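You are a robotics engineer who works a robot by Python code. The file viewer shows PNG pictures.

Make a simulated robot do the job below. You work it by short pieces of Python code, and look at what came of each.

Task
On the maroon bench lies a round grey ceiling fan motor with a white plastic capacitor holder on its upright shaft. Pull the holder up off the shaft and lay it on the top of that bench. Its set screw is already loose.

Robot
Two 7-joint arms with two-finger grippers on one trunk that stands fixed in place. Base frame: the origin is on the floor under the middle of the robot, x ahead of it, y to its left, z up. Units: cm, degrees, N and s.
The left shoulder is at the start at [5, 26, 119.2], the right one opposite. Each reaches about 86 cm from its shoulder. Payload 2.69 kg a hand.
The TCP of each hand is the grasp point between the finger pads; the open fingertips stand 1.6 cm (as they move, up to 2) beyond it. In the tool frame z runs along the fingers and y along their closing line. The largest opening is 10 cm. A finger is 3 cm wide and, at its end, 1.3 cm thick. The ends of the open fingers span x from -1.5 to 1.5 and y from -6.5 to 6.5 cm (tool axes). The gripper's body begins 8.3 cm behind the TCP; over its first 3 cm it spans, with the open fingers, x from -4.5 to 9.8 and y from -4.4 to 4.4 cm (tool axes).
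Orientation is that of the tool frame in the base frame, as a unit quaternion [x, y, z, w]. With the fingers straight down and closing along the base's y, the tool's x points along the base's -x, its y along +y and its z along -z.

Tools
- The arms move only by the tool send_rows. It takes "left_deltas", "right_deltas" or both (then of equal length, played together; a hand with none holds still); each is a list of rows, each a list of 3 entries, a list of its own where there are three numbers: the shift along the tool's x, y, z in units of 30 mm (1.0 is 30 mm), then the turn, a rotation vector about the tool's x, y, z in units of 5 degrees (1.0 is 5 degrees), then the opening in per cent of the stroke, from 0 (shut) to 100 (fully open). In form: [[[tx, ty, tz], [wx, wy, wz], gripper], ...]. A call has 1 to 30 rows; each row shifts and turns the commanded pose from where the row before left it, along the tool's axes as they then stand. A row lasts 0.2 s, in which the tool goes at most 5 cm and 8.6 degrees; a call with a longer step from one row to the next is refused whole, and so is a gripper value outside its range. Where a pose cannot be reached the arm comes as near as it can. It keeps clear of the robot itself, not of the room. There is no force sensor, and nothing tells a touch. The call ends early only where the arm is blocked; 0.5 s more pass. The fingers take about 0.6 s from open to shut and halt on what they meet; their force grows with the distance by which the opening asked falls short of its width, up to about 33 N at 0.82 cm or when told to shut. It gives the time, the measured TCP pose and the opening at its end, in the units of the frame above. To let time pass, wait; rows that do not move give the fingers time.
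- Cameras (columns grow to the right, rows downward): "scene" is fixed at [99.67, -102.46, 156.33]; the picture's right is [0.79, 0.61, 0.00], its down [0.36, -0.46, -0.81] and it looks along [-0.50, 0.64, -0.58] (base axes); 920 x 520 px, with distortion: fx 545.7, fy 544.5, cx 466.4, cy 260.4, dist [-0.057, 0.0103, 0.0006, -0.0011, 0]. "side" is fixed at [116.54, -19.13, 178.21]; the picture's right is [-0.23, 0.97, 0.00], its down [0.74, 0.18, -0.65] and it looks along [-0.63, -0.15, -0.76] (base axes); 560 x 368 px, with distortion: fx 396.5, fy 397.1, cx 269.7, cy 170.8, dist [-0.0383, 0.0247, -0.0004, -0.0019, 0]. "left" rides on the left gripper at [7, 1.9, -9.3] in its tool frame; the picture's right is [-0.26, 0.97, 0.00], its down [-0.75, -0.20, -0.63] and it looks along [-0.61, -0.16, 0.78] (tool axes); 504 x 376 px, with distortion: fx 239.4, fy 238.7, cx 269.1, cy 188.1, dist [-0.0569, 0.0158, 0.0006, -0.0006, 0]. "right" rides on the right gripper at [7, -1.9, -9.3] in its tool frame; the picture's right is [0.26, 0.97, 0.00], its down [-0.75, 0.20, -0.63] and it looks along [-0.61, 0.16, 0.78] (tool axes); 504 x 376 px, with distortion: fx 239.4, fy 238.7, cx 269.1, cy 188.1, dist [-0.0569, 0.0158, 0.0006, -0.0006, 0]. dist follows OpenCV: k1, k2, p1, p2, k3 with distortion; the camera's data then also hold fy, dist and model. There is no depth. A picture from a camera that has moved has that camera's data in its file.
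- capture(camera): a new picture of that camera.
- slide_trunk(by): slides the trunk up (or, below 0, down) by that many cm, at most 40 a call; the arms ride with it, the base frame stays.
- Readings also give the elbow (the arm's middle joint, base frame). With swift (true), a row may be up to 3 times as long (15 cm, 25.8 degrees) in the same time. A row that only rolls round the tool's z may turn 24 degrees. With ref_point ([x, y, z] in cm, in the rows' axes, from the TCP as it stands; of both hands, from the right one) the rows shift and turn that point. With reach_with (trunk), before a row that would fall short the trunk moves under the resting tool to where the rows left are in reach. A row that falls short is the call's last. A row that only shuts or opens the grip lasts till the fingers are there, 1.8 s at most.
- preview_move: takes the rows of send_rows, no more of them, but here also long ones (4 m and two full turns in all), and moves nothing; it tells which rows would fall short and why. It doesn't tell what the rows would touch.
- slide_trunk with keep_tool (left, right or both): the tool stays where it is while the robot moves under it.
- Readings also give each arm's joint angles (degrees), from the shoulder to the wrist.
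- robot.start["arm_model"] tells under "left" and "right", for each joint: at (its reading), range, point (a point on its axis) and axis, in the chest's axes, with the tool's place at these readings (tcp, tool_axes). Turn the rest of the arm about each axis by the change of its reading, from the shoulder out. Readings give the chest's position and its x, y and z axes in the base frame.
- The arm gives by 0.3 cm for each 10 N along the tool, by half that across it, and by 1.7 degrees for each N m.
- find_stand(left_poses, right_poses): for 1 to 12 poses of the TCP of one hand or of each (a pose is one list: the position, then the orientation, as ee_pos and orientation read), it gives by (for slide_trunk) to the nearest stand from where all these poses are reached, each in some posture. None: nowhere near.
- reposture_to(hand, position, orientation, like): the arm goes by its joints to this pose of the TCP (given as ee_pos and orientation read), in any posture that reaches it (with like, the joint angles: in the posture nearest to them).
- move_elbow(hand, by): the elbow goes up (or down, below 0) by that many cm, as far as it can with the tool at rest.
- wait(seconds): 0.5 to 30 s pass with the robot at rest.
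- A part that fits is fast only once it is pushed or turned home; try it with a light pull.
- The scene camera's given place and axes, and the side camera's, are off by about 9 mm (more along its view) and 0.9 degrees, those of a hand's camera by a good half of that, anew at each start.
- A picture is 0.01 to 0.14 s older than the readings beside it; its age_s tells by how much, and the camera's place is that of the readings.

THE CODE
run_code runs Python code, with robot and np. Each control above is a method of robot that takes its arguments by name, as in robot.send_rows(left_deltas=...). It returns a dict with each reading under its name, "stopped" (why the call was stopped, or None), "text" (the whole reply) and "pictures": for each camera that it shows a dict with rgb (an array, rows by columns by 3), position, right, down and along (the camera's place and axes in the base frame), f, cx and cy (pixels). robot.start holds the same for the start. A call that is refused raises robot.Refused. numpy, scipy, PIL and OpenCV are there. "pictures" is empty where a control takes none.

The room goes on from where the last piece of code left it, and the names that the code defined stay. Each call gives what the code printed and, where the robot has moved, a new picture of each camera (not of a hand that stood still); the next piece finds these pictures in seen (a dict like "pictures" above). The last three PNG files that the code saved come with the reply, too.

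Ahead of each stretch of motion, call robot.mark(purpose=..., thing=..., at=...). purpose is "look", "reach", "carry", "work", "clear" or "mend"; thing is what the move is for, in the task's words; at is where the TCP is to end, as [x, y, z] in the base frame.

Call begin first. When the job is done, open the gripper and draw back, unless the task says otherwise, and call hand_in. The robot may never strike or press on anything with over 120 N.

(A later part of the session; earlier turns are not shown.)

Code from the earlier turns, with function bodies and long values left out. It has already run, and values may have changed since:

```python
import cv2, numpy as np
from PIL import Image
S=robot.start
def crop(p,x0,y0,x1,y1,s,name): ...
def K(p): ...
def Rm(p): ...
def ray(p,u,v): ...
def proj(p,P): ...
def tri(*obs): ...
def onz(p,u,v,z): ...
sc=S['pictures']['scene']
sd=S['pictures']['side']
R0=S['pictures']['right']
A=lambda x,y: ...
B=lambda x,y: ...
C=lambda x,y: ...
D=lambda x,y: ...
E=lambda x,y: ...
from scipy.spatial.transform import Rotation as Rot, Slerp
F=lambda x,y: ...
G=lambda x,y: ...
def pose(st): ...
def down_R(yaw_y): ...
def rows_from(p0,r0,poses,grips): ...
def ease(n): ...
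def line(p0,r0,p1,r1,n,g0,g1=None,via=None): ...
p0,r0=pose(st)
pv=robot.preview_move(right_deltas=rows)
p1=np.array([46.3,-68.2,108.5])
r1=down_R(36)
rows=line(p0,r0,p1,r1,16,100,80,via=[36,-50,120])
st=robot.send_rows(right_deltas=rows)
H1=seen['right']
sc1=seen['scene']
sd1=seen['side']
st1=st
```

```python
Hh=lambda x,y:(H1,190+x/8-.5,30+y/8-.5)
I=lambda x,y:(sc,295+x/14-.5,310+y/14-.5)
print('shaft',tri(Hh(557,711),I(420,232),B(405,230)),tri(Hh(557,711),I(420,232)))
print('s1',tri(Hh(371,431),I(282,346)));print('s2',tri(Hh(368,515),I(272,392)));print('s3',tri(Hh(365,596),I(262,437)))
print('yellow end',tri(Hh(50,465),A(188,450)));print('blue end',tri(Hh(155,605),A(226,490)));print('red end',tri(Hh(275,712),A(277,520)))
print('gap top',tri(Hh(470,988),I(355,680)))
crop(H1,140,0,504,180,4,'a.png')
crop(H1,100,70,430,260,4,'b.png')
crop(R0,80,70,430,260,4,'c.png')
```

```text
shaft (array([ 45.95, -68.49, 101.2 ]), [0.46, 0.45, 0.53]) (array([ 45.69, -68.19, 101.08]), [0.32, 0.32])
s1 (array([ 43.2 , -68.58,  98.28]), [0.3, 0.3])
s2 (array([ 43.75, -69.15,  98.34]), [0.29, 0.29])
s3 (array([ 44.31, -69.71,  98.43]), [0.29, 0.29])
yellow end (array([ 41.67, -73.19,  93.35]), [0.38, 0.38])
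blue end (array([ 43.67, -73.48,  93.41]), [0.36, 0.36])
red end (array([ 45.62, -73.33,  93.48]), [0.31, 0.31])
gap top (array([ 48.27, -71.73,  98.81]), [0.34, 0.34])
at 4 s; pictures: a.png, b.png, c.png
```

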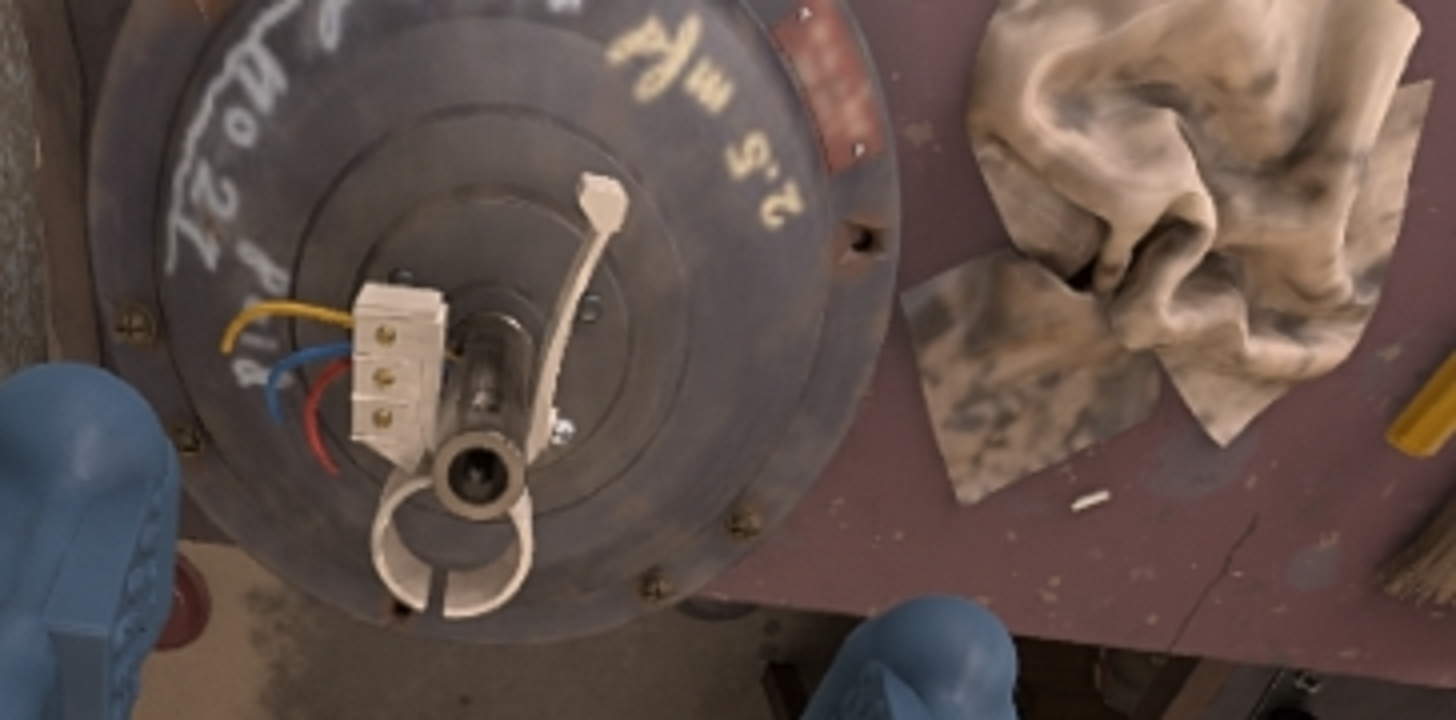

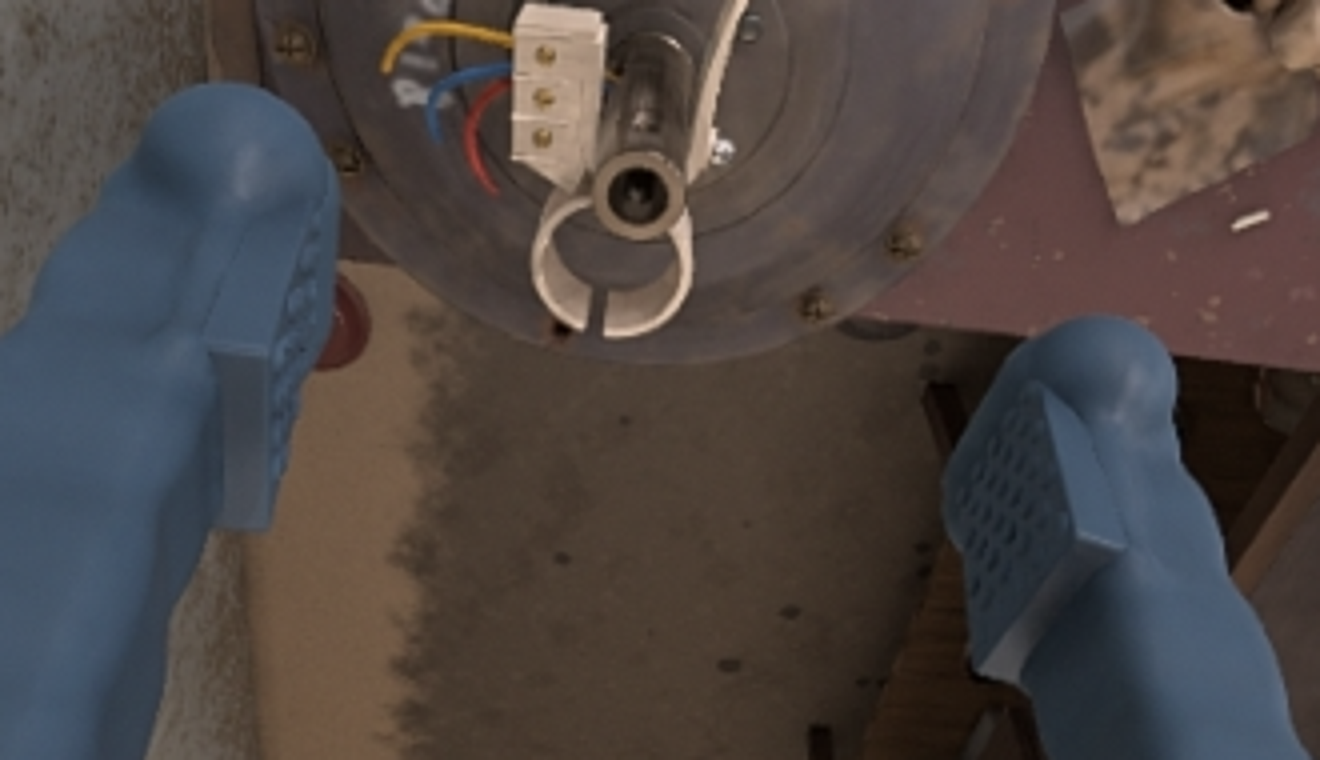

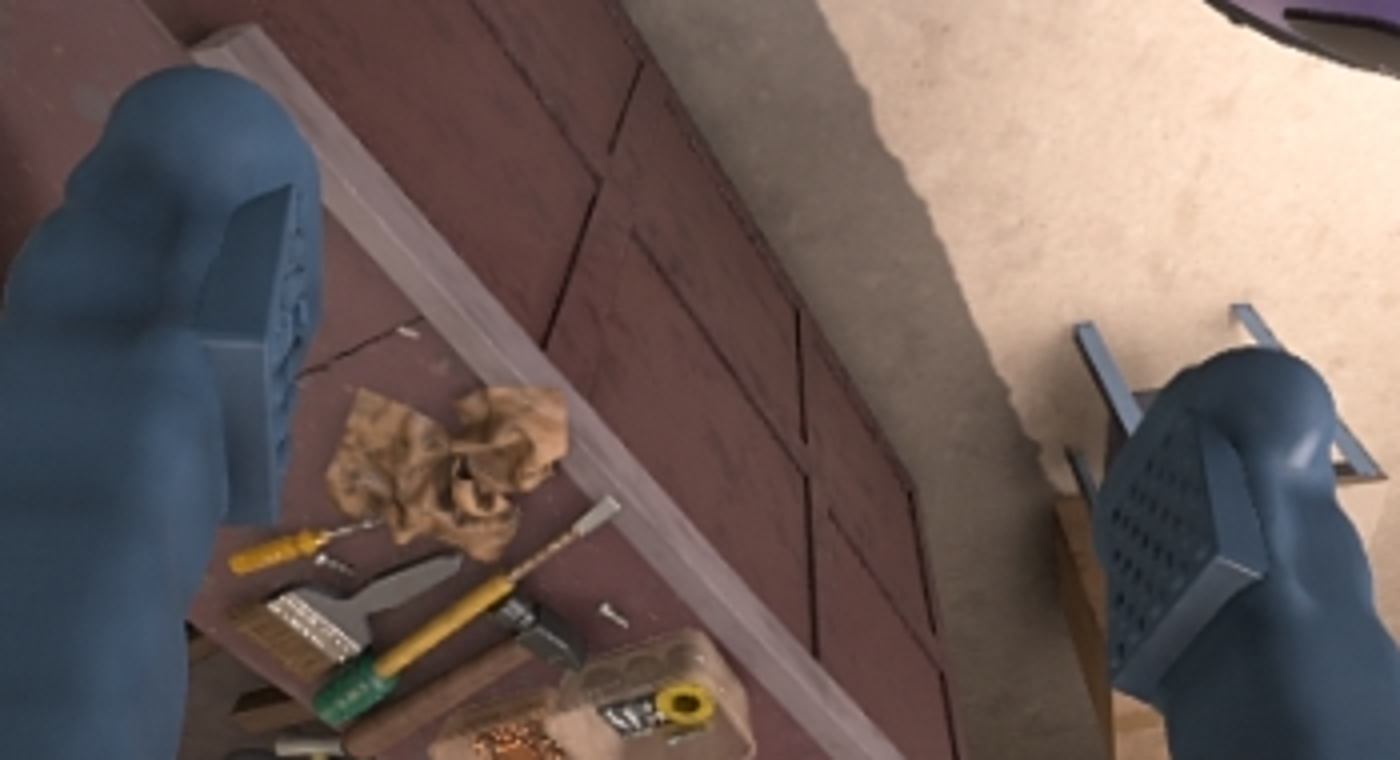

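```python
from scipy.optimize import least_squares
J=lambda x,y:(H1,140+x/4-.5,y/4-.5)
Kk=lambda x,y:(H1,100+x/4-.5,70+y/4-.5)
M_=lambda x,y:(R0,80+x/4-.5,70+y/4-.5)
N=lambda x,y:(sc1,265+x/7-.5,230+y/7-.5)
O=lambda x,y:(sd1,125+x/12-.5,85+y/12-.5)
feat={
'shaft':[Hh(557,711),I(420,232),B(405,230)],
's1':[Hh(371,431),I(282,346)],'s2':[Hh(368,515),I(272,392)],'s3':[Hh(365,596),I(262,437)],
'yel':[Hh(50,465),A(188,450)],'red':[Hh(275,712),A(277,520)],
'gap':[Hh(470,988),I(355,680)],
'hole1':[A(792,378),B(675,612),J(862,239),E(283,619)],
'hole2':[A(340,778),B(183,543),J(402,609)],
'scr1':[A(755,605),B(425,690),J(743,521),E(178,665)],
'scr2':[A(662,690),B(322,683),J(654,584),E(117,657)],
'scr3':[A(80,550),J(133,325)],'scr4':[A(100,641),J(186,440)],
'scr5':[A(595,240),B(770,428),E(243,481)],
'chip1':[C(431,213),D(559,166),E(336,241)],
'chip2':[C(917,150),D(780,400),E(728,611)],
'chip3':[C(948,566),D(349,582),J(1091,500)],
'rag':[C(838,587),D(307,527),J(965,505)],
'tape':[(sc,619,274),(sd,330,266),M_(686,703)],
'setscrew':[Hh(727,621),O(402,698)],
}
# points fixed in the tool: name, obs, tool state, signs
pads=[('a',Kk(267,351),st1,1,-1),('a',Kk(268,528),st1,-1,-1),('a',Kk(1080,537),st1,1,1),('a',Kk(975,675),st1,-1,1),
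('b',M_(265,345),S,1,-1),('b',M_(277,522),S,-1,-1),('b',M_(1220,560),S,1,1),('b',M_(1112,690),S,-1,1),
('c',M_(291,187),S,1,-1),('c',M_(1200,415),S,1,1)]
tips=[(N(155,440),st1,-1),(N(635,455),st1,1),(O(385,490),st1,1)]
def camid(p): return {545.7:0,396.5:1,239.4:2}[p['f']]
def corr(p,c):
    d=c[camid(p)];R=Rm(p);q=dict(p);q['position']=np.array(p['position'])+R@d[:3]
    R2=R@Rot.from_rotvec(np.radians(d[3:])).as_matrix();q['right'],q['down'],q['along']=R2.T;return q
def solve():
    names=list(feat)
    x0=np.concatenate([np.zeros(18),[1.2,4,-2, 1.2,5,-2, 1.2,5,0.5, 4.6,0.9]]+[tri(*feat[n])[0] for n in names])
    def res(x):
        c=x[:18].reshape(3,6);r=[]
        r+=list(c[0]/[.5,.5,.8,.55,.55,.55])+list(c[1]/[.5,.5,.8,.55,.55,.55])+list(c[2]/[.3,.3,.4,.3,.3,.3])
        pp=dict(a=x[18:21],b=x[21:24],c=x[24:27])
        for n,(p,u,v),s,sx,sy in pads:
            t,R=pose(s);P=t+R.apply(pp[n]*[sx,sy,1]);r+=list((proj(corr(p,c),P)[0]-[u,v])/1.0)
        r+=[(pp['a'][0]-pp['b'][0])/.03,(pp['a'][1]-4.0)/.25,(pp['b'][1]-5.0)/.25,(pp['c'][1]-5.1)/.25]
        for (p,u,v),s,sy in tips:
            t,R=pose(s);P=t+R.apply([0,sy*x[27],x[28]]);r+=list((proj(corr(p,c),P)[0]-[u,v])/1.2)
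        r+=[(x[27]-4.7)/.3,(x[28]-.9)/.3]
        for i,n in enumerate(names):
            for p,u,v in feat[n]: r+=list((proj(corr(p,c),x[29+3*i:32+3*i])[0]-[u,v])/.5)
        return np.array(r)
    o=least_squares(res,x0,loss='soft_l1',f_scale=2);x=o.x
    cov=np.linalg.inv(o.jac.T@o.jac)
    print('rms',np.sqrt(np.mean(o.fun**2)),np.abs(o.fun).max());print(x[:18].reshape(3,6).round(2));print(x[18:29].round(2))
    X={n:x[29+3*i:32+3*i] for i,n in enumerate(names)}
    for i,n in enumerate(names):print(n,X[n].round(2),np.sqrt(np.diag(cov)[29+3*i:32+3*i]).round(2))
    return x[:18].reshape(3,6),X
cc,X=solve()
```

```text
rms 0.5810374325170001 2.450126731930264
[[ 0.02 -0.27 -0.46 -0.22 -0.4  -0.36]
 [-0.06 -0.04  0.74  0.19  0.07  0.01]
 [-0.06  0.29  0.77 -0.08  0.2  -0.74]]
[ 1.1   3.95 -1.94  1.1   4.68 -1.73  1.35  5.35  0.73  4.9   0.85]
shaft [ 45.86 -68.77 101.32] [0.11 0.1  0.27]
s1 [ 43.47 -69.21  98.55] [0.11 0.1  0.28]
s2 [ 44.02 -69.76  98.59] [0.11 0.1  0.28]
s3 [ 44.57 -70.3   98.66] [0.11 0.1  0.28]
yel [ 42.   -73.85  93.57] [0.1  0.12 0.3 ]
red [ 45.9  -73.91  93.68] [0.11 0.12 0.29]
gap [ 48.44 -72.25  98.99] [0.12 0.11 0.27]
hole1 [ 50.18 -60.16  90.4 ] [0.14 0.11 0.29]
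hole2 [ 51.08 -76.79  90.46] [0.13 0.13 0.29]
scr1 [ 55.09 -66.58  90.52] [0.15 0.12 0.29]
scr2 [ 55.3  -69.92  90.48] [0.15 0.12 0.29]
scr3 [ 40.06 -76.47  90.62] [0.09 0.12 0.32]
scr4 [ 43.02 -77.91  90.53] [0.1  0.13 0.31]
scr5 [ 41.9  -59.88  90.61] [0.15 0.12 0.3 ]
chip1 [ 30.6  -55.74  86.65] [0.14 0.12 0.32]
chip2 [ 45.95 -37.21  86.55] [0.2  0.13 0.32]
chip3 [ 63.72 -56.97  86.63] [0.19 0.14 0.29]
rag [ 61.06 -60.61  86.84] [0.18 0.13 0.3 ]
tape [ 69.76 -15.31  90.62] [0.28 0.19 0.33]
setscrew [ 47.19 -67.8   97.94] [0.13 0.11 0.33]
at 4 s; pictures: none, as the robot has not moved
```

```python
def plan(p,cen,z,yaw,half,ppc,name,grid=1):
    a=np.radians(yaw);ey=np.array([np.cos(a),np.sin(a),0]);ef=np.array([np.sin(a),-np.cos(a),0])
    n=int(2*half*ppc);g=(np.arange(n)+.5)/ppc-half;U,V=np.meshgrid(g,g)
    P=np.array([cen[0],cen[1],z])+U[...,None]*ey+V[...,None]*ef
    uv=proj(p,P.reshape(-1,3)).reshape(n,n,2).astype(np.float32)
    im=cv2.remap(np.ascontiguousarray(p['rgb']),uv[...,0],uv[...,1],cv2.INTER_CUBIC)
    ov=im.copy()
    for k in np.arange(-int(half),int(half)+1,grid):
        q=int((k+half)*ppc);col=(0,255,0) if k==0 else (0,255,255)
        cv2.line(ov,(q,0),(q,n),col,1);cv2.line(ov,(0,q),(n,q),col,1)
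    im=cv2.addWeighted(im,.65,ov,.35,0)
    Image.fromarray(im).save(name)
Hc=corr(H1,cc);scc=corr(sc,cc);sdc=corr(sd,cc)
plan(Hc,X['shaft'],98.7,36,6,80,'a.png')
plan(scc,X['shaft'],98.7,36,6,80,'b.png')
def cr(o): return (corr(o[0],cc),o[1],o[2])
def loc(P,yaw=36):
    a=np.radians(yaw);d=np.array(P)-X['shaft'];return np.round([d[0]*np.cos(a)+d[1]*np.sin(a),d[0]*np.sin(a)-d[1]*np.cos(a),P[2]],2)
for n in ['s1','s2','s3','gap','setscrew']:print(n,loc(X[n]))
for n,o in dict(gapbot=[Hh(477,898),I(375,803)],blockcorner=[Hh(305,637),I(215,470)],blockcorner2=[Hh(308,380),I(237,313)],lever=[Hh(812,170),I(640,160),B(565,277)]).items():
    P,e=tri(*[cr(a) for a in o]);print(n,loc(P),e)
```

```text
s1 [-2.19 -1.05 98.55]
s2 [-2.07 -0.29 98.59]
s3 [-1.94  0.48 98.66]
gap [5.000e-02 4.330e+00 9.899e+01]
setscrew [ 1.650e+00 -1.000e-02  9.794e+01]
gapbot [-3.000e-02  4.260e+00  9.706e+01] [0.02, 0.02]
blockcorner [-2.38  1.02 98.66] [0.05, 0.05]
blockcorner2 [-2.79 -1.39 98.69] [0.03, 0.03]
lever [ 1.05 -4.26 98.61] [0.02, 0.07, 0.07]
at 4 s; pictures: a.png, b.png
```

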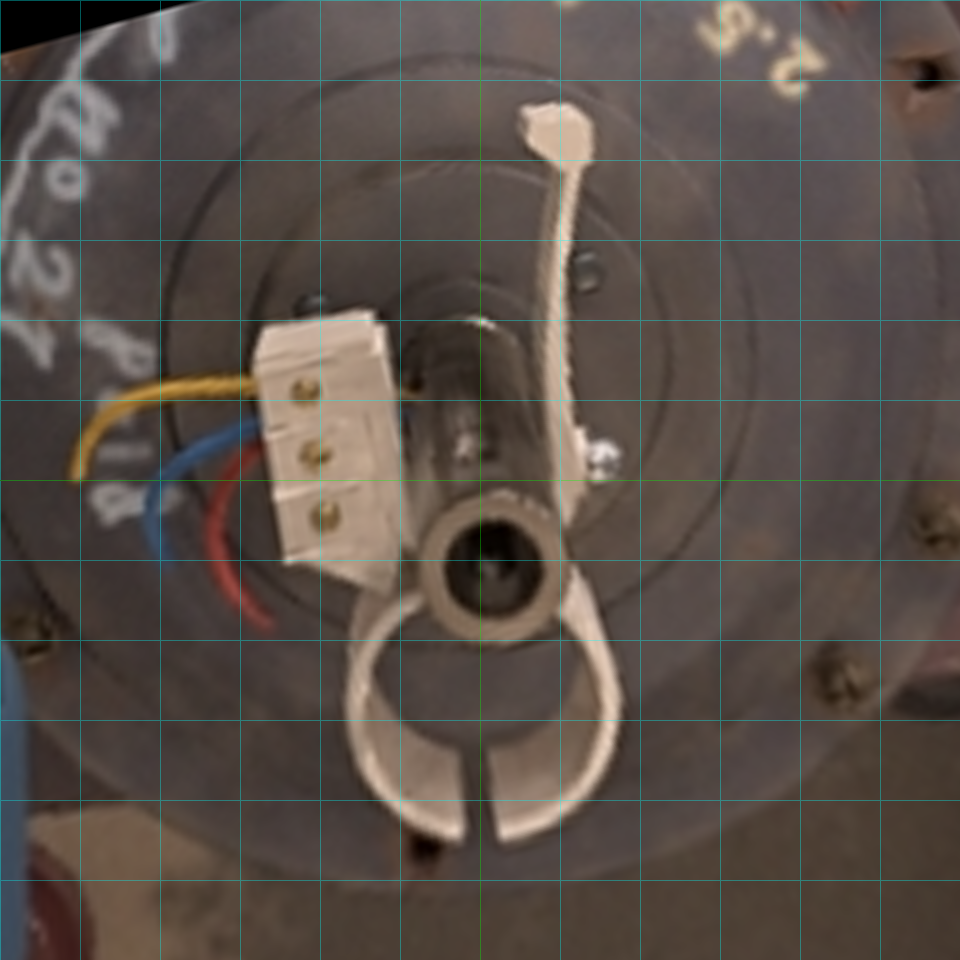

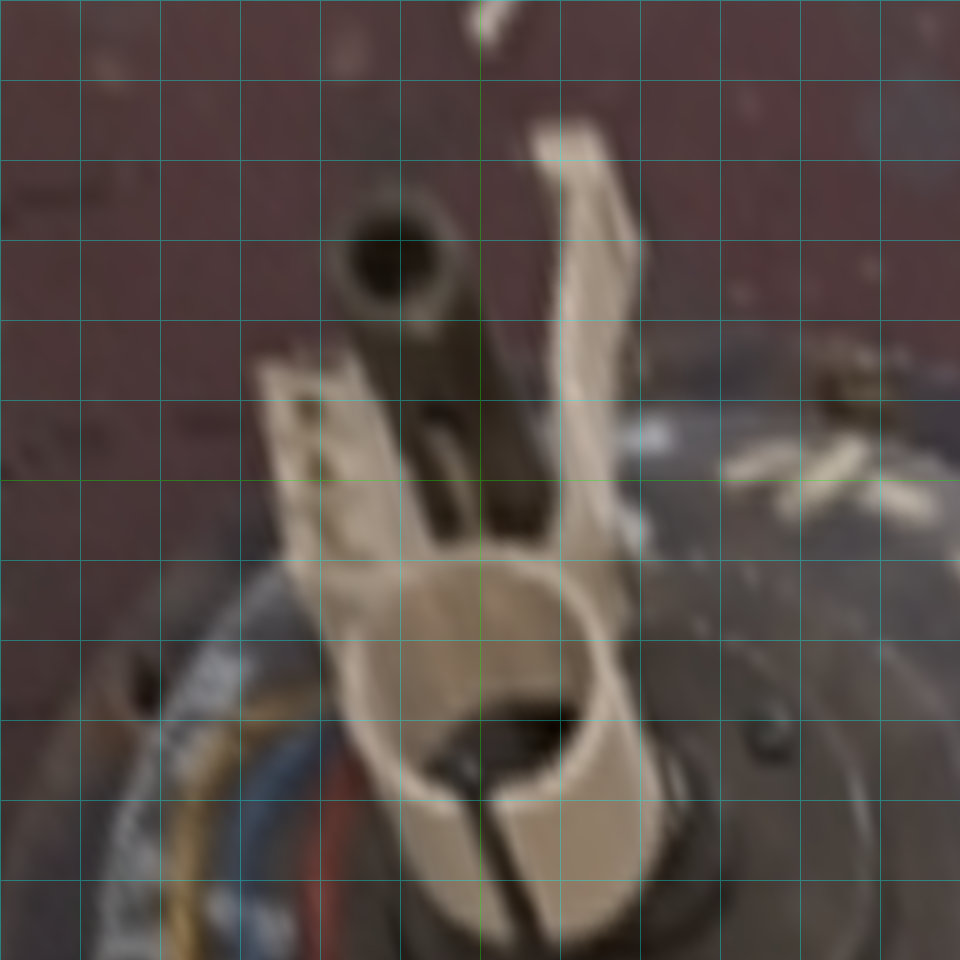

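```python
def glob(u,v,z,yaw=36):
    a=np.radians(yaw);return np.array([X['shaft'][0]+u*np.cos(a)+v*np.sin(a),X['shaft'][1]+u*np.sin(a)-v*np.cos(a),z])
p0,r0=pose(st)
pg=glob(0.03,3.0,99.0);rg=down_R(36)
rows=line(p0,r0,pg,rg,7,80,58,via=[pg[0],pg[1],104.5])
print(pg,robot.preview_move(right_deltas=rows)['text'])
robot.mark(purpose='reach',thing='white plastic capacitor holder',at=pg.tolist())
st=robot.send_rows(right_deltas=rows);print(st['text'])
```

```text
[ 47.64502051 -71.18287687  99.        ] every row is in reach
time: 6.1
left_ee_pos: [37.57, -3.69, 122.15]
left_orientation: [-0.001, 1.0, 0.0, 0.0]
left_gripper_width: 10.03
left_joint angles: [120.7, 6.1, -84.0, 87.3, -59.5, 99.6, -94.5]
left_elbow: [33.35, 27.31, 136.17]
right_ee_pos: [47.63, -71.4, 99.04]
right_orientation: [0.457, 0.889, 0.0, 0.0]
right_gripper_width: 5.79
right_joint angles: [-65.4, 118.4, 36.1, 41.1, -57.9, 78.9, -154.8]
right_elbow: [20.93, -54.48, 124.55]
right joints allow a turn about the tool's z of: [340.0, -10.0]
trunk travel left (down, up): [-25.0, 7.3]
chest position: [-0.02, 0.04, 119.24]
chest axes: [[1.0, 0.0, 0.0], [0.0, 1.0, 0.0001], [0.0, -0.0001, 1.0]]
at 6 s; pictures: scene, right, side
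```

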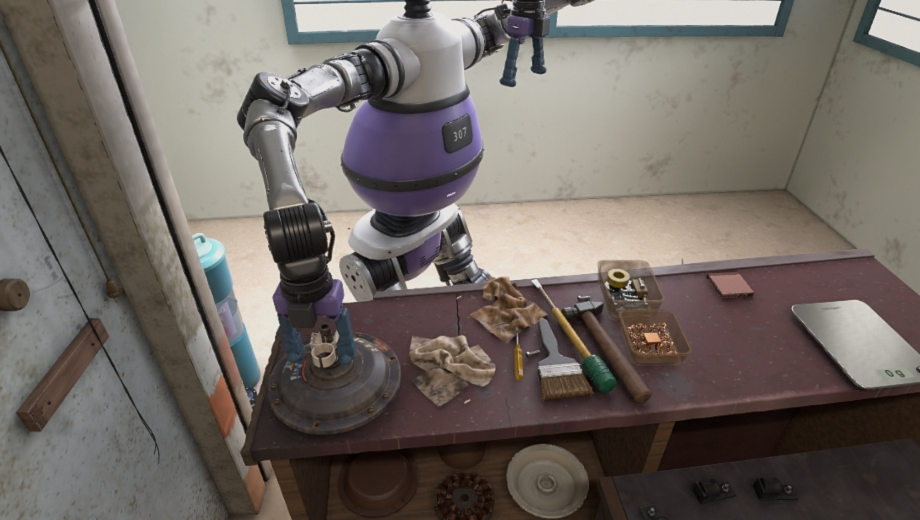

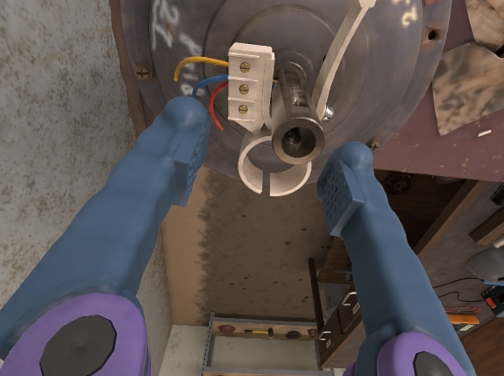

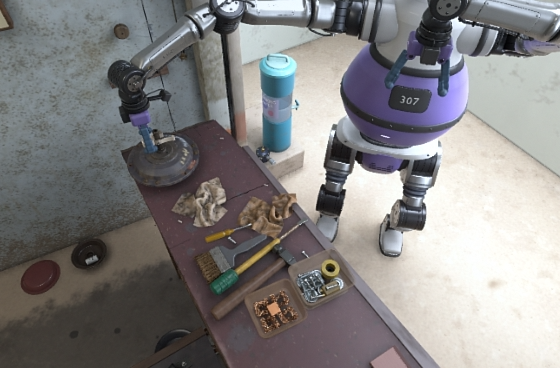

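```python
H2=seen['right'];sc2=seen['scene'];sd2=seen['side'];st2=st
crop(H2,150,20,400,250,5,'a.png')
crop(sc2,275,305,375,385,10,'b.png')
crop(sd2,125,110,195,170,14,'c.png')
print(loc(pose(st)[0]))
print((proj(corr(H2,cc),[X[n] for n in ['shaft','s1','s2','s3','gap','setscrew']])-[150,20]+.5)*5)
```

```text
[-0.11  3.17 99.04]
[[737.48997338 631.08669696]
 [462.94796024 245.48119082]
 [458.12885658 356.16454535]
 [453.71967399 458.12299466]
 [574.82701317 890.91058217]
 [885.65033246 483.12432694]]
at 6 s; pictures: a.png, b.png, c.png
```

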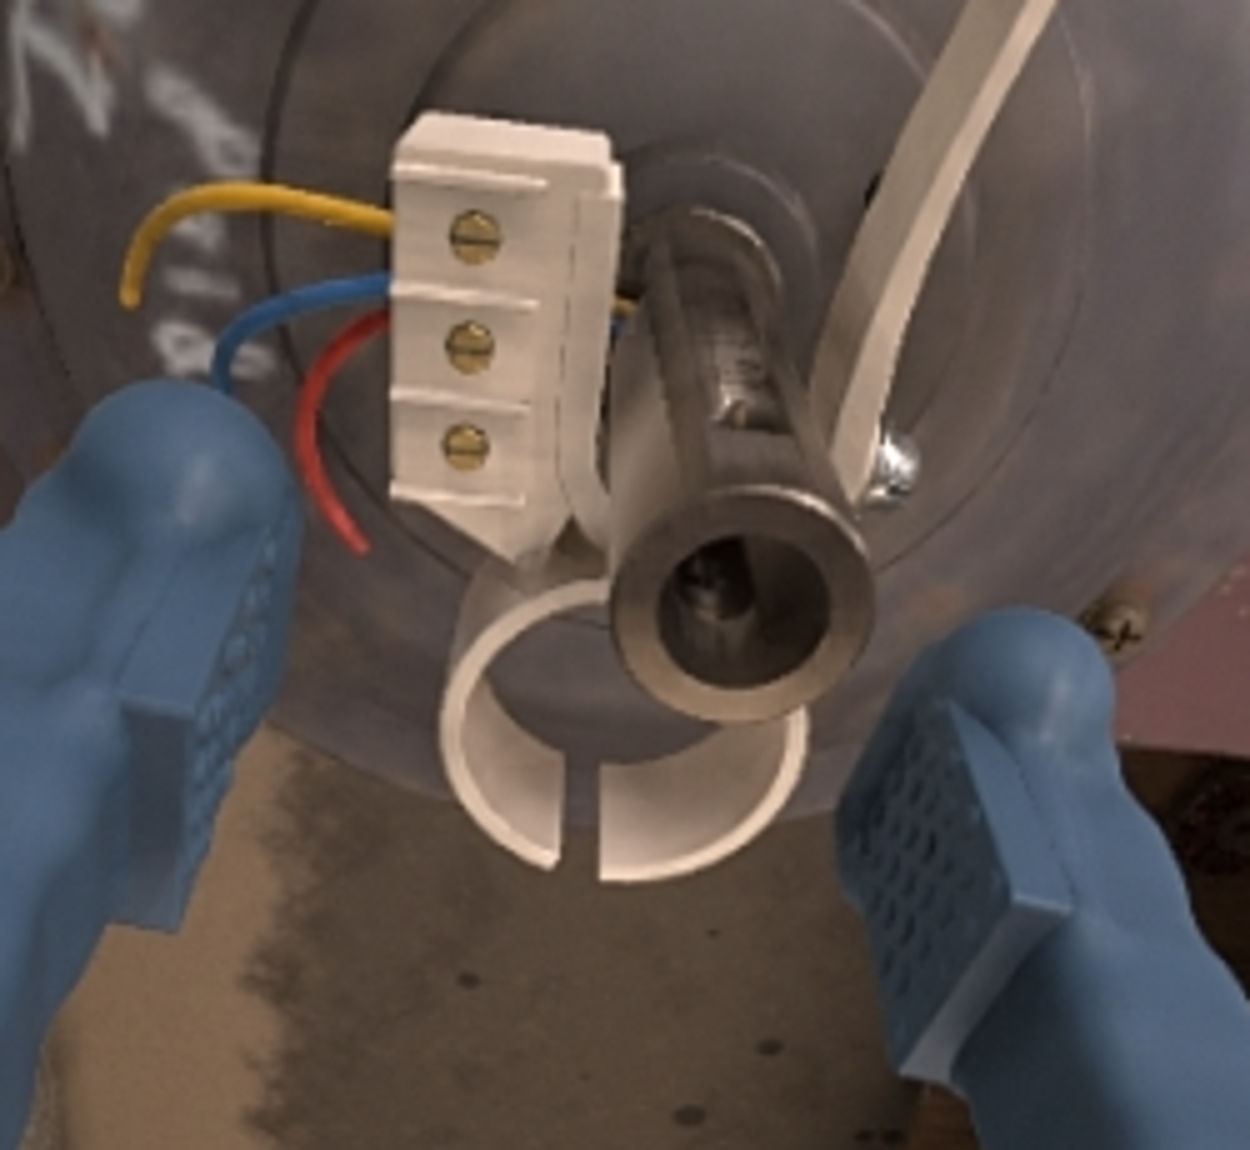

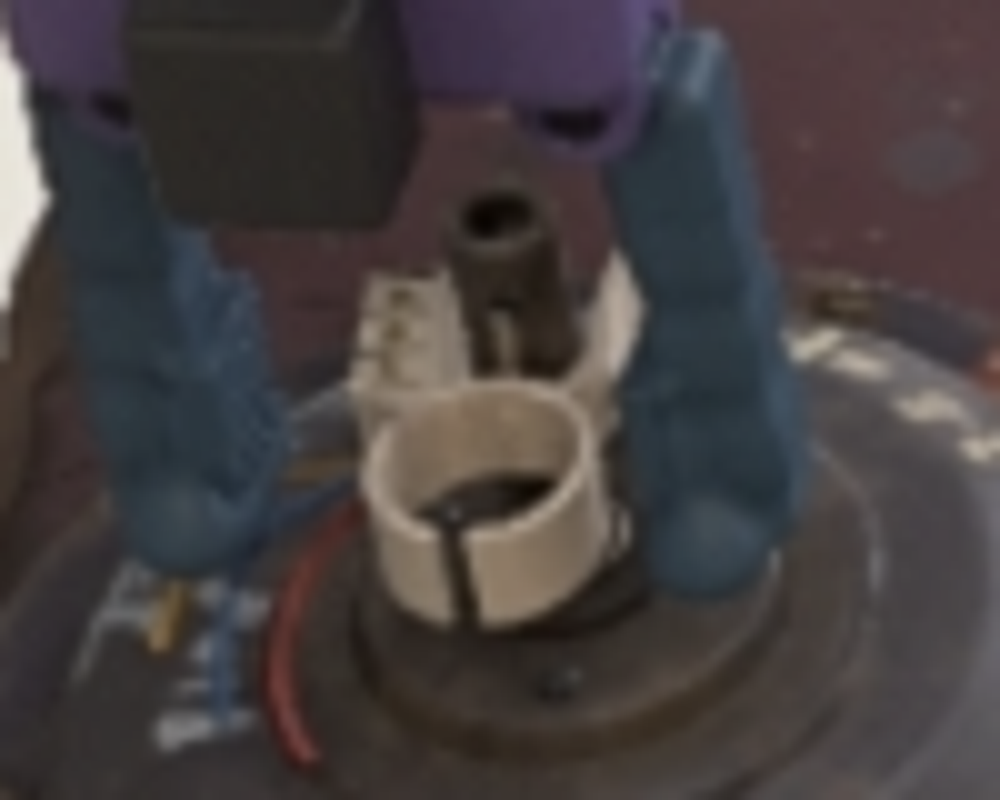

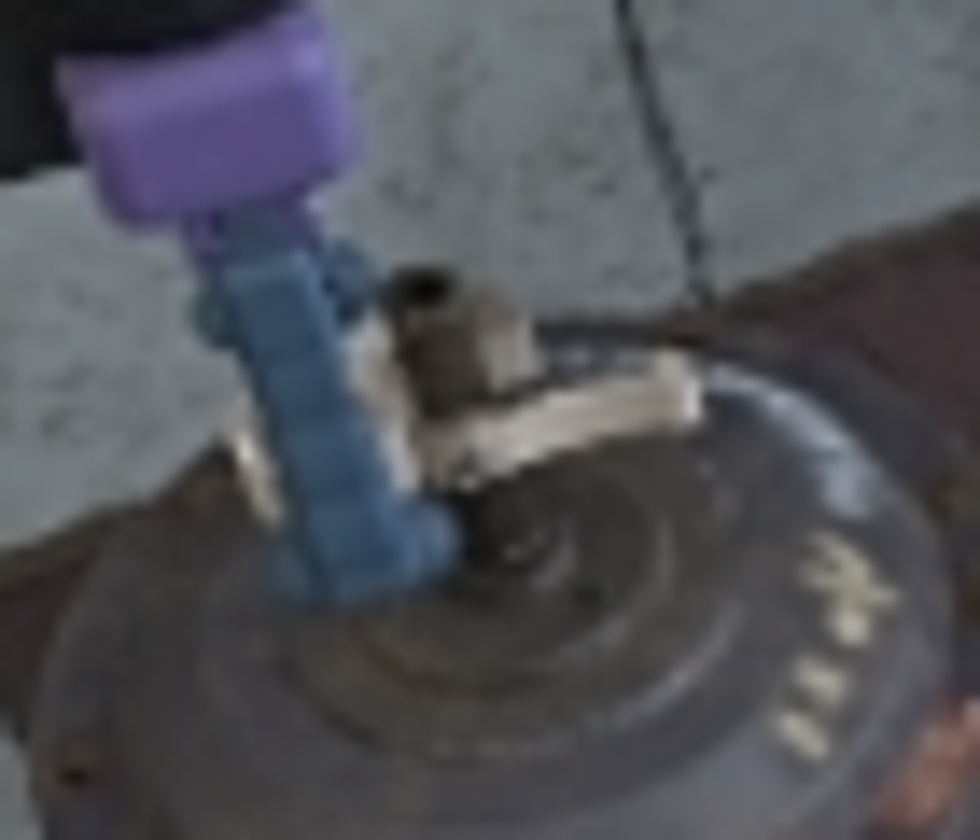

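```python
Q=lambda x,y:(H2,150+x/5-.5,20+y/5-.5)
T=lambda x,y:(sc2,275+x/10-.5,305+y/10-.5)
feat['shaft'].append(Q(743,608));feat['s1'].append(Q(475,237));feat['s2'].append(Q(470,347));feat['s3'].append(Q(465,446))
feat['yel'].append(Q(128,305));feat['red'].append(Q(365,550));feat['gap'].append(Q(578,871));feat['scr2'].append(Q(1118,628))
feat['gapbot']=[Hh(477,898),I(375,803),Q(582,758)]
cc,X=solve()
H2c=corr(H2,cc)
t,R=pose(st)
# ring's top rim, outer edge
pts=np.array([onz(H2c,*Q(x,y)[1:],X['gap'][2]) for x,y in [(441,730),(455,800),(500,848),(550,869),(610,882),(700,866),(770,820),(805,750),(460,665),(510,610),(570,582)]])
Aa=np.c_[2*pts[:,:2],np.ones(len(pts))];sol=np.linalg.lstsq(Aa,(pts[:,:2]**2).sum(1),rcond=None)[0]
rc=np.array([sol[0],sol[1],X['gap'][2]]);print('ring',rc,np.sqrt(sol[2]+sol[0]**2+sol[1]**2),'tool',R.inv().apply(rc-t))
for n in ['shaft','gap','gapbot','s3']:print(n,R.inv().apply(X[n]-t).round(2))
for n,o in dict(a=Q(392,495),b=Q(520,565)).items():print(n,R.inv().apply(onz(H2c,*o[1:],X['s3'][2])-t).round(2))
# pads' corners seen now, from the mirror symmetry
def totool(o):
    a,d=ray(corr(o[0],cc),o[1],o[2]);return R.inv().apply(a-t),R.inv().apply(d)
def mirror(o1,o2):
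    a,d=totool(o1);b,e=totool(o2);b=b*[1,-1,1];e=e*[1,-1,1]
    s=np.linalg.lstsq(np.c_[d,-e],b-a,rcond=None)[0];return (a+s[0]*d).round(2),(b+s[1]*e).round(2)
print(mirror(Q(190,713),Q(1017,902)),mirror(Q(178,932),Q(903,1073)),mirror(Q(265,525),Q(948,703)))
```

```text
rms 5.887318336794066 69.57300622158493
[[ 0.44 -0.39 -0.58 -0.29 -0.64 -0.74]
 [ 0.07 -0.07  0.48  0.16  0.13 -0.42]
 [-0.14  0.42  0.79  0.4   0.59 -0.81]]
[ 1.09  3.92 -2.02  1.08  4.65 -1.8   1.35  5.32  0.64  4.94  1.  ]
shaft [ 45.9  -68.78 101.1 ] [0.11 0.08 0.27]
s1 [ 43.51 -69.21  98.33] [0.1  0.08 0.29]
s2 [ 44.07 -69.75  98.38] [0.1  0.08 0.29]
s3 [ 44.62 -70.29  98.44] [0.1  0.09 0.28]
yel [ 42.02 -73.86  93.26] [0.09 0.1  0.3 ]
red [ 45.94 -73.87  93.36] [0.1  0.1  0.29]
gap [ 48.49 -72.24  98.72] [0.12 0.1  0.27]
hole1 [ 50.18 -59.97  90.09] [0.14 0.09 0.3 ]
hole2 [ 51.17 -76.73  90.13] [0.12 0.12 0.3 ]
scr1 [ 55.17 -66.41  90.18] [0.14 0.1  0.29]
scr2 [ 55.31 -69.61  90.04] [0.15 0.12 0.3 ]
scr3 [ 40.06 -76.5   90.27] [0.1  0.11 0.32]
scr4 [ 43.06 -77.93  90.18] [0.1  0.12 0.31]
scr5 [ 41.84 -59.76  90.27] [0.14 0.1  0.3 ]
chip1 [ 30.5  -55.71  86.31] [0.14 0.1  0.33]
chip2 [ 45.74 -36.99  86.24] [0.19 0.11 0.32]
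chip3 [ 63.79 -56.68  86.39] [0.18 0.12 0.3 ]
rag [ 61.14 -60.36  86.57] [0.17 0.12 0.3 ]
tape [ 69.49 -14.86  90.37] [0.28 0.17 0.33]
setscrew [ 47.26 -67.77  97.67] [0.12 0.1  0.33]
gapbot [ 48.42 -72.19  96.83] [0.11 0.1  0.28]
ring [ 47.53132694 -70.94965765  98.71928711] 1.678810545347873 tool [0.42365112 0.18183599 0.32071289]
shaft [ 3.14  0.12 -2.06]
gap [-1.18  0.21  0.32]
gapbot [-1.1   0.19  2.21]
s3 [ 2.65 -1.8   0.6 ]
a [ 2.09 -2.29  0.6 ]
b [ 1.76 -1.12  0.6 ]
(array([ 1.12, -3.25, -1.68]), array([ 1.12, -3.25, -1.68])) (array([-0.91, -3.16, -1.84]), array([-0.89, -3.16, -1.82])) (array([ 1.15, -3.4 ,  1.39]), array([ 1.13, -3.4 ,  1.38]))
at 6 s; pictures: none, as the robot has not moved
```

```python
feat['scr1'].append(feat['scr2'].pop())
pads+= []
cc,X=solve()
H2c=corr(H2,cc)
pts=np.array([onz(H2c,*Q(x,y)[1:],X['gap'][2]) for x,y in [(441,730),(455,800),(500,848),(550,869),(610,882),(700,866),(770,820),(805,750),(460,665),(510,610),(570,582)]])
Aa=np.c_[2*pts[:,:2],np.ones(len(pts))];sol=np.linalg.lstsq(Aa,(pts[:,:2]**2).sum(1),rcond=None)[0]
rc=np.array([sol[0],sol[1],X['gap'][2]]);print('ring',rc,np.sqrt(sol[2]+sol[0]**2+sol[1]**2),'tool',R.inv().apply(rc-t))
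for n in ['shaft','gap','gapbot','s3']:print(n,R.inv().apply(X[n]-t).round(2))
for n,o in dict(a=Q(392,495),b=Q(520,565)).items():print(n,R.inv().apply(onz(H2c,*o[1:],X['s3'][2])-t).round(2))
print(mirror(Q(190,713),Q(1017,902)),mirror(Q(178,932),Q(903,1073)),mirror(Q(265,525),Q(948,703)))
```

```text
rms 0.7117573879705447 2.8194038708639435
[[ 0.45 -0.32 -0.53 -0.23 -0.66 -0.65]
 [ 0.09 -0.05  0.56  0.19  0.1  -0.36]
 [-0.13  0.35  0.73  0.3   0.53 -0.85]]
[ 1.1   3.97 -1.94  1.1   4.7  -1.72  1.36  5.38  0.75  4.94  0.96]
shaft [ 45.84 -68.73 101.11] [0.11 0.08 0.27]
s1 [ 43.46 -69.16  98.35] [0.1  0.08 0.28]
s2 [ 44.01 -69.71  98.39] [0.1  0.08 0.28]
s3 [ 44.56 -70.25  98.45] [0.1  0.09 0.28]
yel [ 41.96 -73.82  93.29] [0.09 0.1  0.29]
red [ 45.88 -73.84  93.38] [0.1  0.1  0.28]
gap [ 48.43 -72.2   98.73] [0.11 0.1  0.27]
hole1 [ 50.13 -59.97  90.15] [0.13 0.09 0.29]
hole2 [ 51.12 -76.72  90.18] [0.12 0.12 0.29]
scr1 [ 55.18 -66.4   90.35] [0.14 0.1  0.28]
scr2 [ 55.33 -69.77  90.19] [0.14 0.11 0.28]
scr3 [ 40.02 -76.48  90.33] [0.09 0.11 0.31]
scr4 [ 43.01 -77.9   90.24] [0.1  0.12 0.3 ]
scr5 [ 41.82 -59.78  90.37] [0.14 0.1  0.3 ]
chip1 [ 30.48 -55.72  86.42] [0.14 0.1  0.32]
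chip2 [ 45.74 -37.03  86.32] [0.19 0.11 0.32]
chip3 [ 63.73 -56.69  86.42] [0.18 0.12 0.29]
rag [ 61.07 -60.37  86.61] [0.17 0.12 0.29]
tape [ 69.49 -14.93  90.41] [0.27 0.17 0.32]
setscrew [ 47.2  -67.74  97.71] [0.12 0.1  0.32]
gapbot [ 48.37 -72.15  96.84] [0.11 0.1  0.27]
ring [ 47.47477231 -70.90236926  98.72806216] 1.6803209863609936 tool [0.49501929 0.1633643  0.31193784]
shaft [ 3.22  0.1  -2.07]
gap [-1.11  0.19  0.31]
gapbot [-1.04  0.16  2.2 ]
s3 [ 2.72 -1.83  0.59]
a [ 2.16 -2.31  0.59]
b [ 1.84 -1.14  0.59]
(array([ 1.13, -3.29, -1.61]), array([ 1.14, -3.29, -1.6 ])) (array([-0.92, -3.2 , -1.77]), array([-0.9 , -3.2 , -1.75])) (array([ 1.15, -3.44,  1.51]), array([ 1.14, -3.44,  1.5 ]))
at 6 s; pictures: none, as the robot has not moved
```

```python
d=np.array([0.15,0.15,0.25])
robot.mark(purpose='reach',thing='white plastic capacitor holder',at=(t+R.apply(d)).tolist())
rows=[[(d/3*0.7).tolist(),[0,0,0],48],[(d/3*0.3).tolist(),[0,0,0],38],[[0,0,0],[0,0,0],22],[[0,0,0],[0,0,0],22]]
st=robot.send_rows(right_deltas=rows);print(st['text'])
```

```text
time: 7.4
left_ee_pos: [37.59, -3.71, 122.15]
left_orientation: [-0.001, 1.0, 0.0, 0.0]
left_gripper_width: 10.03
left_joint angles: [120.7, 6.1, -84.0, 87.3, -59.5, 99.6, -94.5]
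left_elbow: [33.17, 27.32, 136.42]
right_ee_pos: [47.82, -71.11, 98.8]
right_orientation: [0.457, 0.889, 0.0, 0.0]
right_gripper_width: 3.4
right_joint angles: [-65.6, 118.5, 36.0, 41.5, -57.8, 78.5, -154.4]
right_elbow: [20.85, -54.36, 124.66]
right joints allow a turn about the tool's z of: [340.0, -10.0]
trunk travel left (down, up): [-25.0, 7.3]
chest position: [0.0, 0.04, 119.24]
chest axes: [[1.0, 0.0, -0.0002], [0.0, 1.0, 0.0002], [0.0002, -0.0002, 1.0]]
at 7 s; pictures: scene, right, side
```

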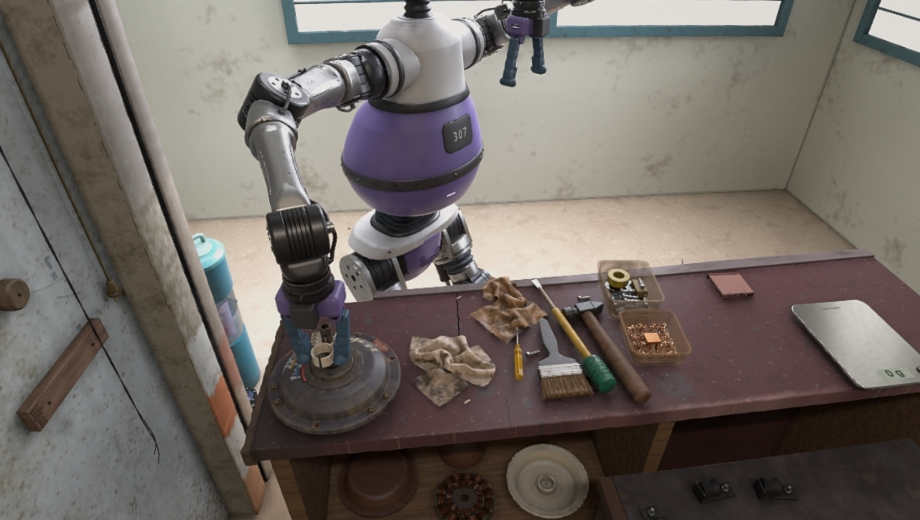

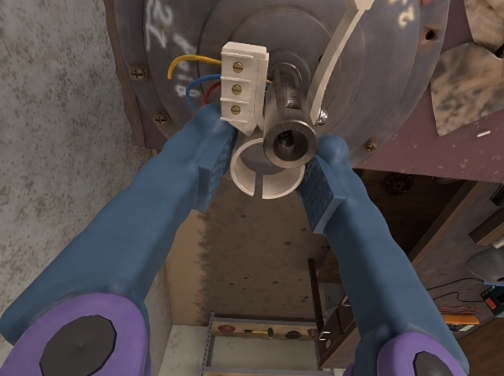

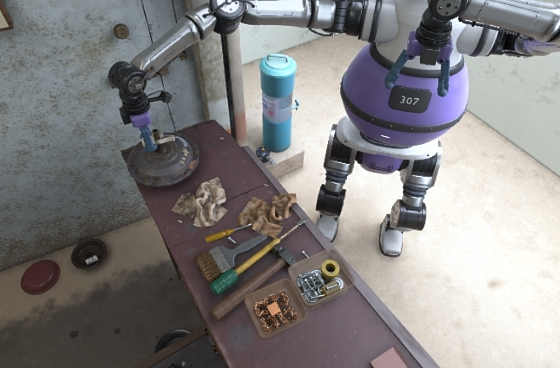

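```python
H3=seen['right'];sc3=seen['scene'];sd3=seen['side'];st3=st
crop(H3,150,20,400,250,4,'a.png')
crop(sc3,275,305,375,385,10,'b.png')
```

```text
at 7 s; pictures: a.png, b.png
```

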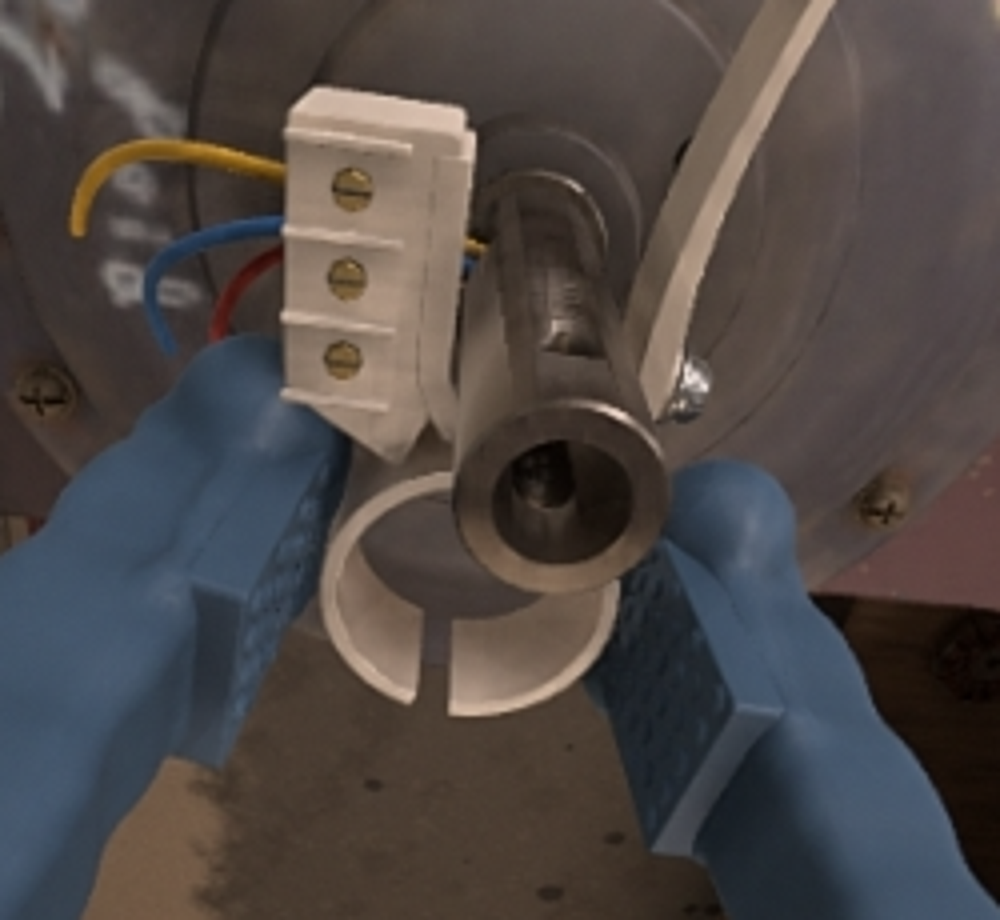

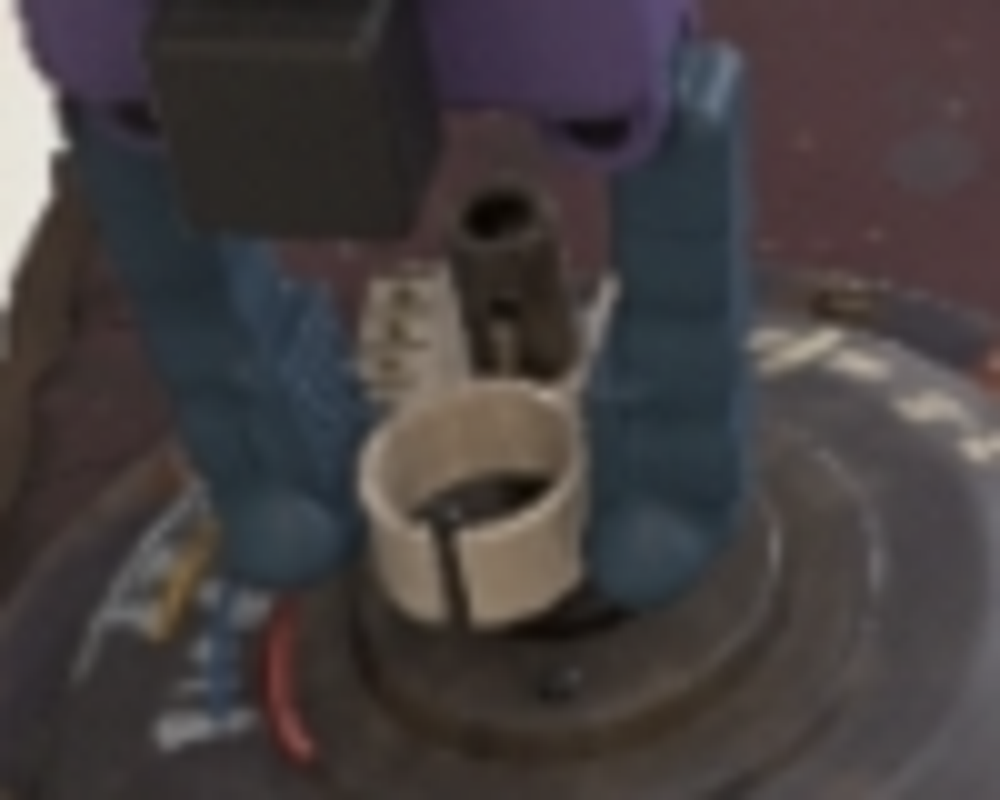

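```python
t,R=pose(st)
up=R.inv().apply([0,0,1.])
robot.mark(purpose='work',thing='white plastic capacitor holder',at=(t+[0,0,2]).tolist())
rows=[[(up*s/3).tolist(),[0,0,0],22] for s in [.25,.35,.45,.5,.45]]
st=robot.send_rows(right_deltas=rows);print(st['text'])
```

```text
time: 8.7
left_ee_pos: [37.57, -3.71, 122.15]
left_orientation: [-0.001, 1.0, 0.0, 0.0]
left_gripper_width: 10.03
left_joint angles: [120.7, 6.1, -84.0, 87.3, -59.5, 99.6, -94.5]
left_elbow: [33.14, 27.48, 136.18]
right_ee_pos: [47.8, -71.13, 100.74]
right_orientation: [0.457, 0.889, 0.0, -0.001]
right_gripper_width: 3.4
right_joint angles: [-63.0, 118.9, 35.4, 41.4, -58.5, 80.6, -154.2]
right_elbow: [20.91, -54.22, 125.29]
right joints allow a turn about the tool's z of: [340.0, -20.0]
trunk travel left (down, up): [-25.0, 7.3]
chest position: [-0.02, 0.03, 119.24]
chest axes: [[1.0, 0.0, 0.0], [0.0, 1.0, 0.0003], [0.0, -0.0003, 1.0]]
at 9 s; pictures: scene, right, side
```

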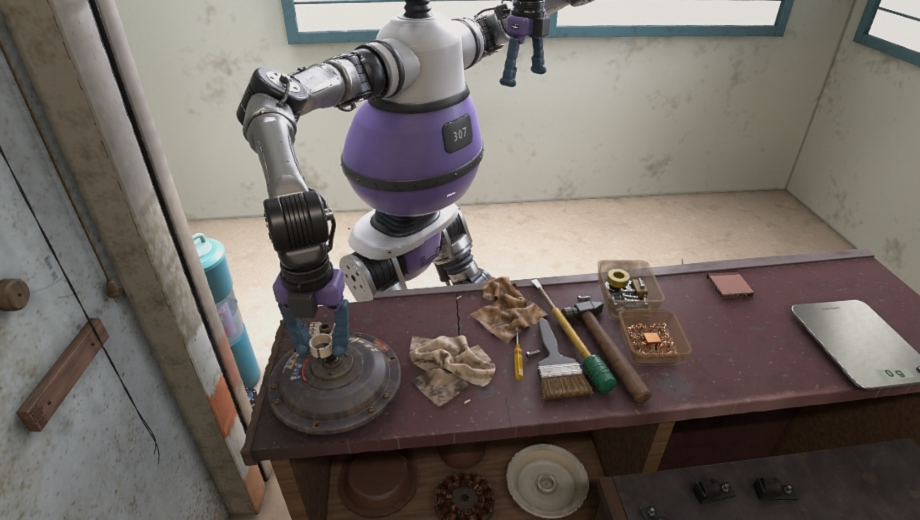

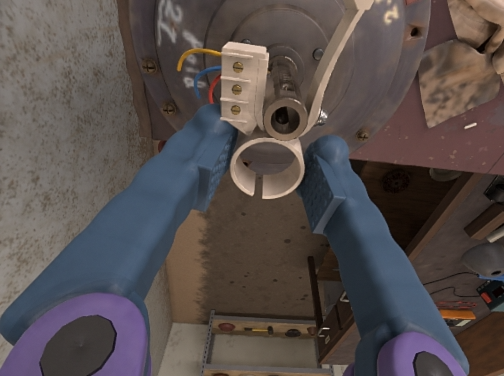

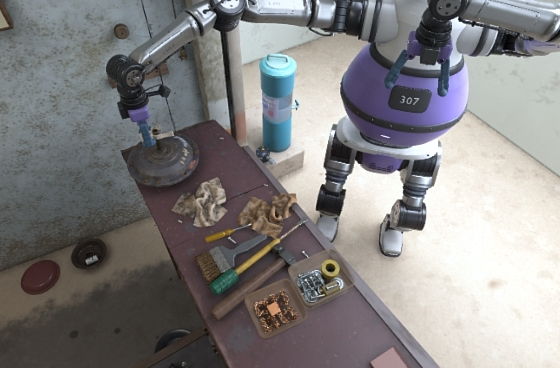

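```python
H4=seen['right'];sc4=seen['scene'];sd4=seen['side'];st4=st
crop(H4,150,20,400,250,4,'a.png')
im=np.hstack([sc3['rgb'][295:445,260:410],sc4['rgb'][295:445,260:410]]);Image.fromarray(im).resize((1500,750),Image.BICUBIC).save('b.png')
```

```text
at 9 s; pictures: a.png, b.png
```

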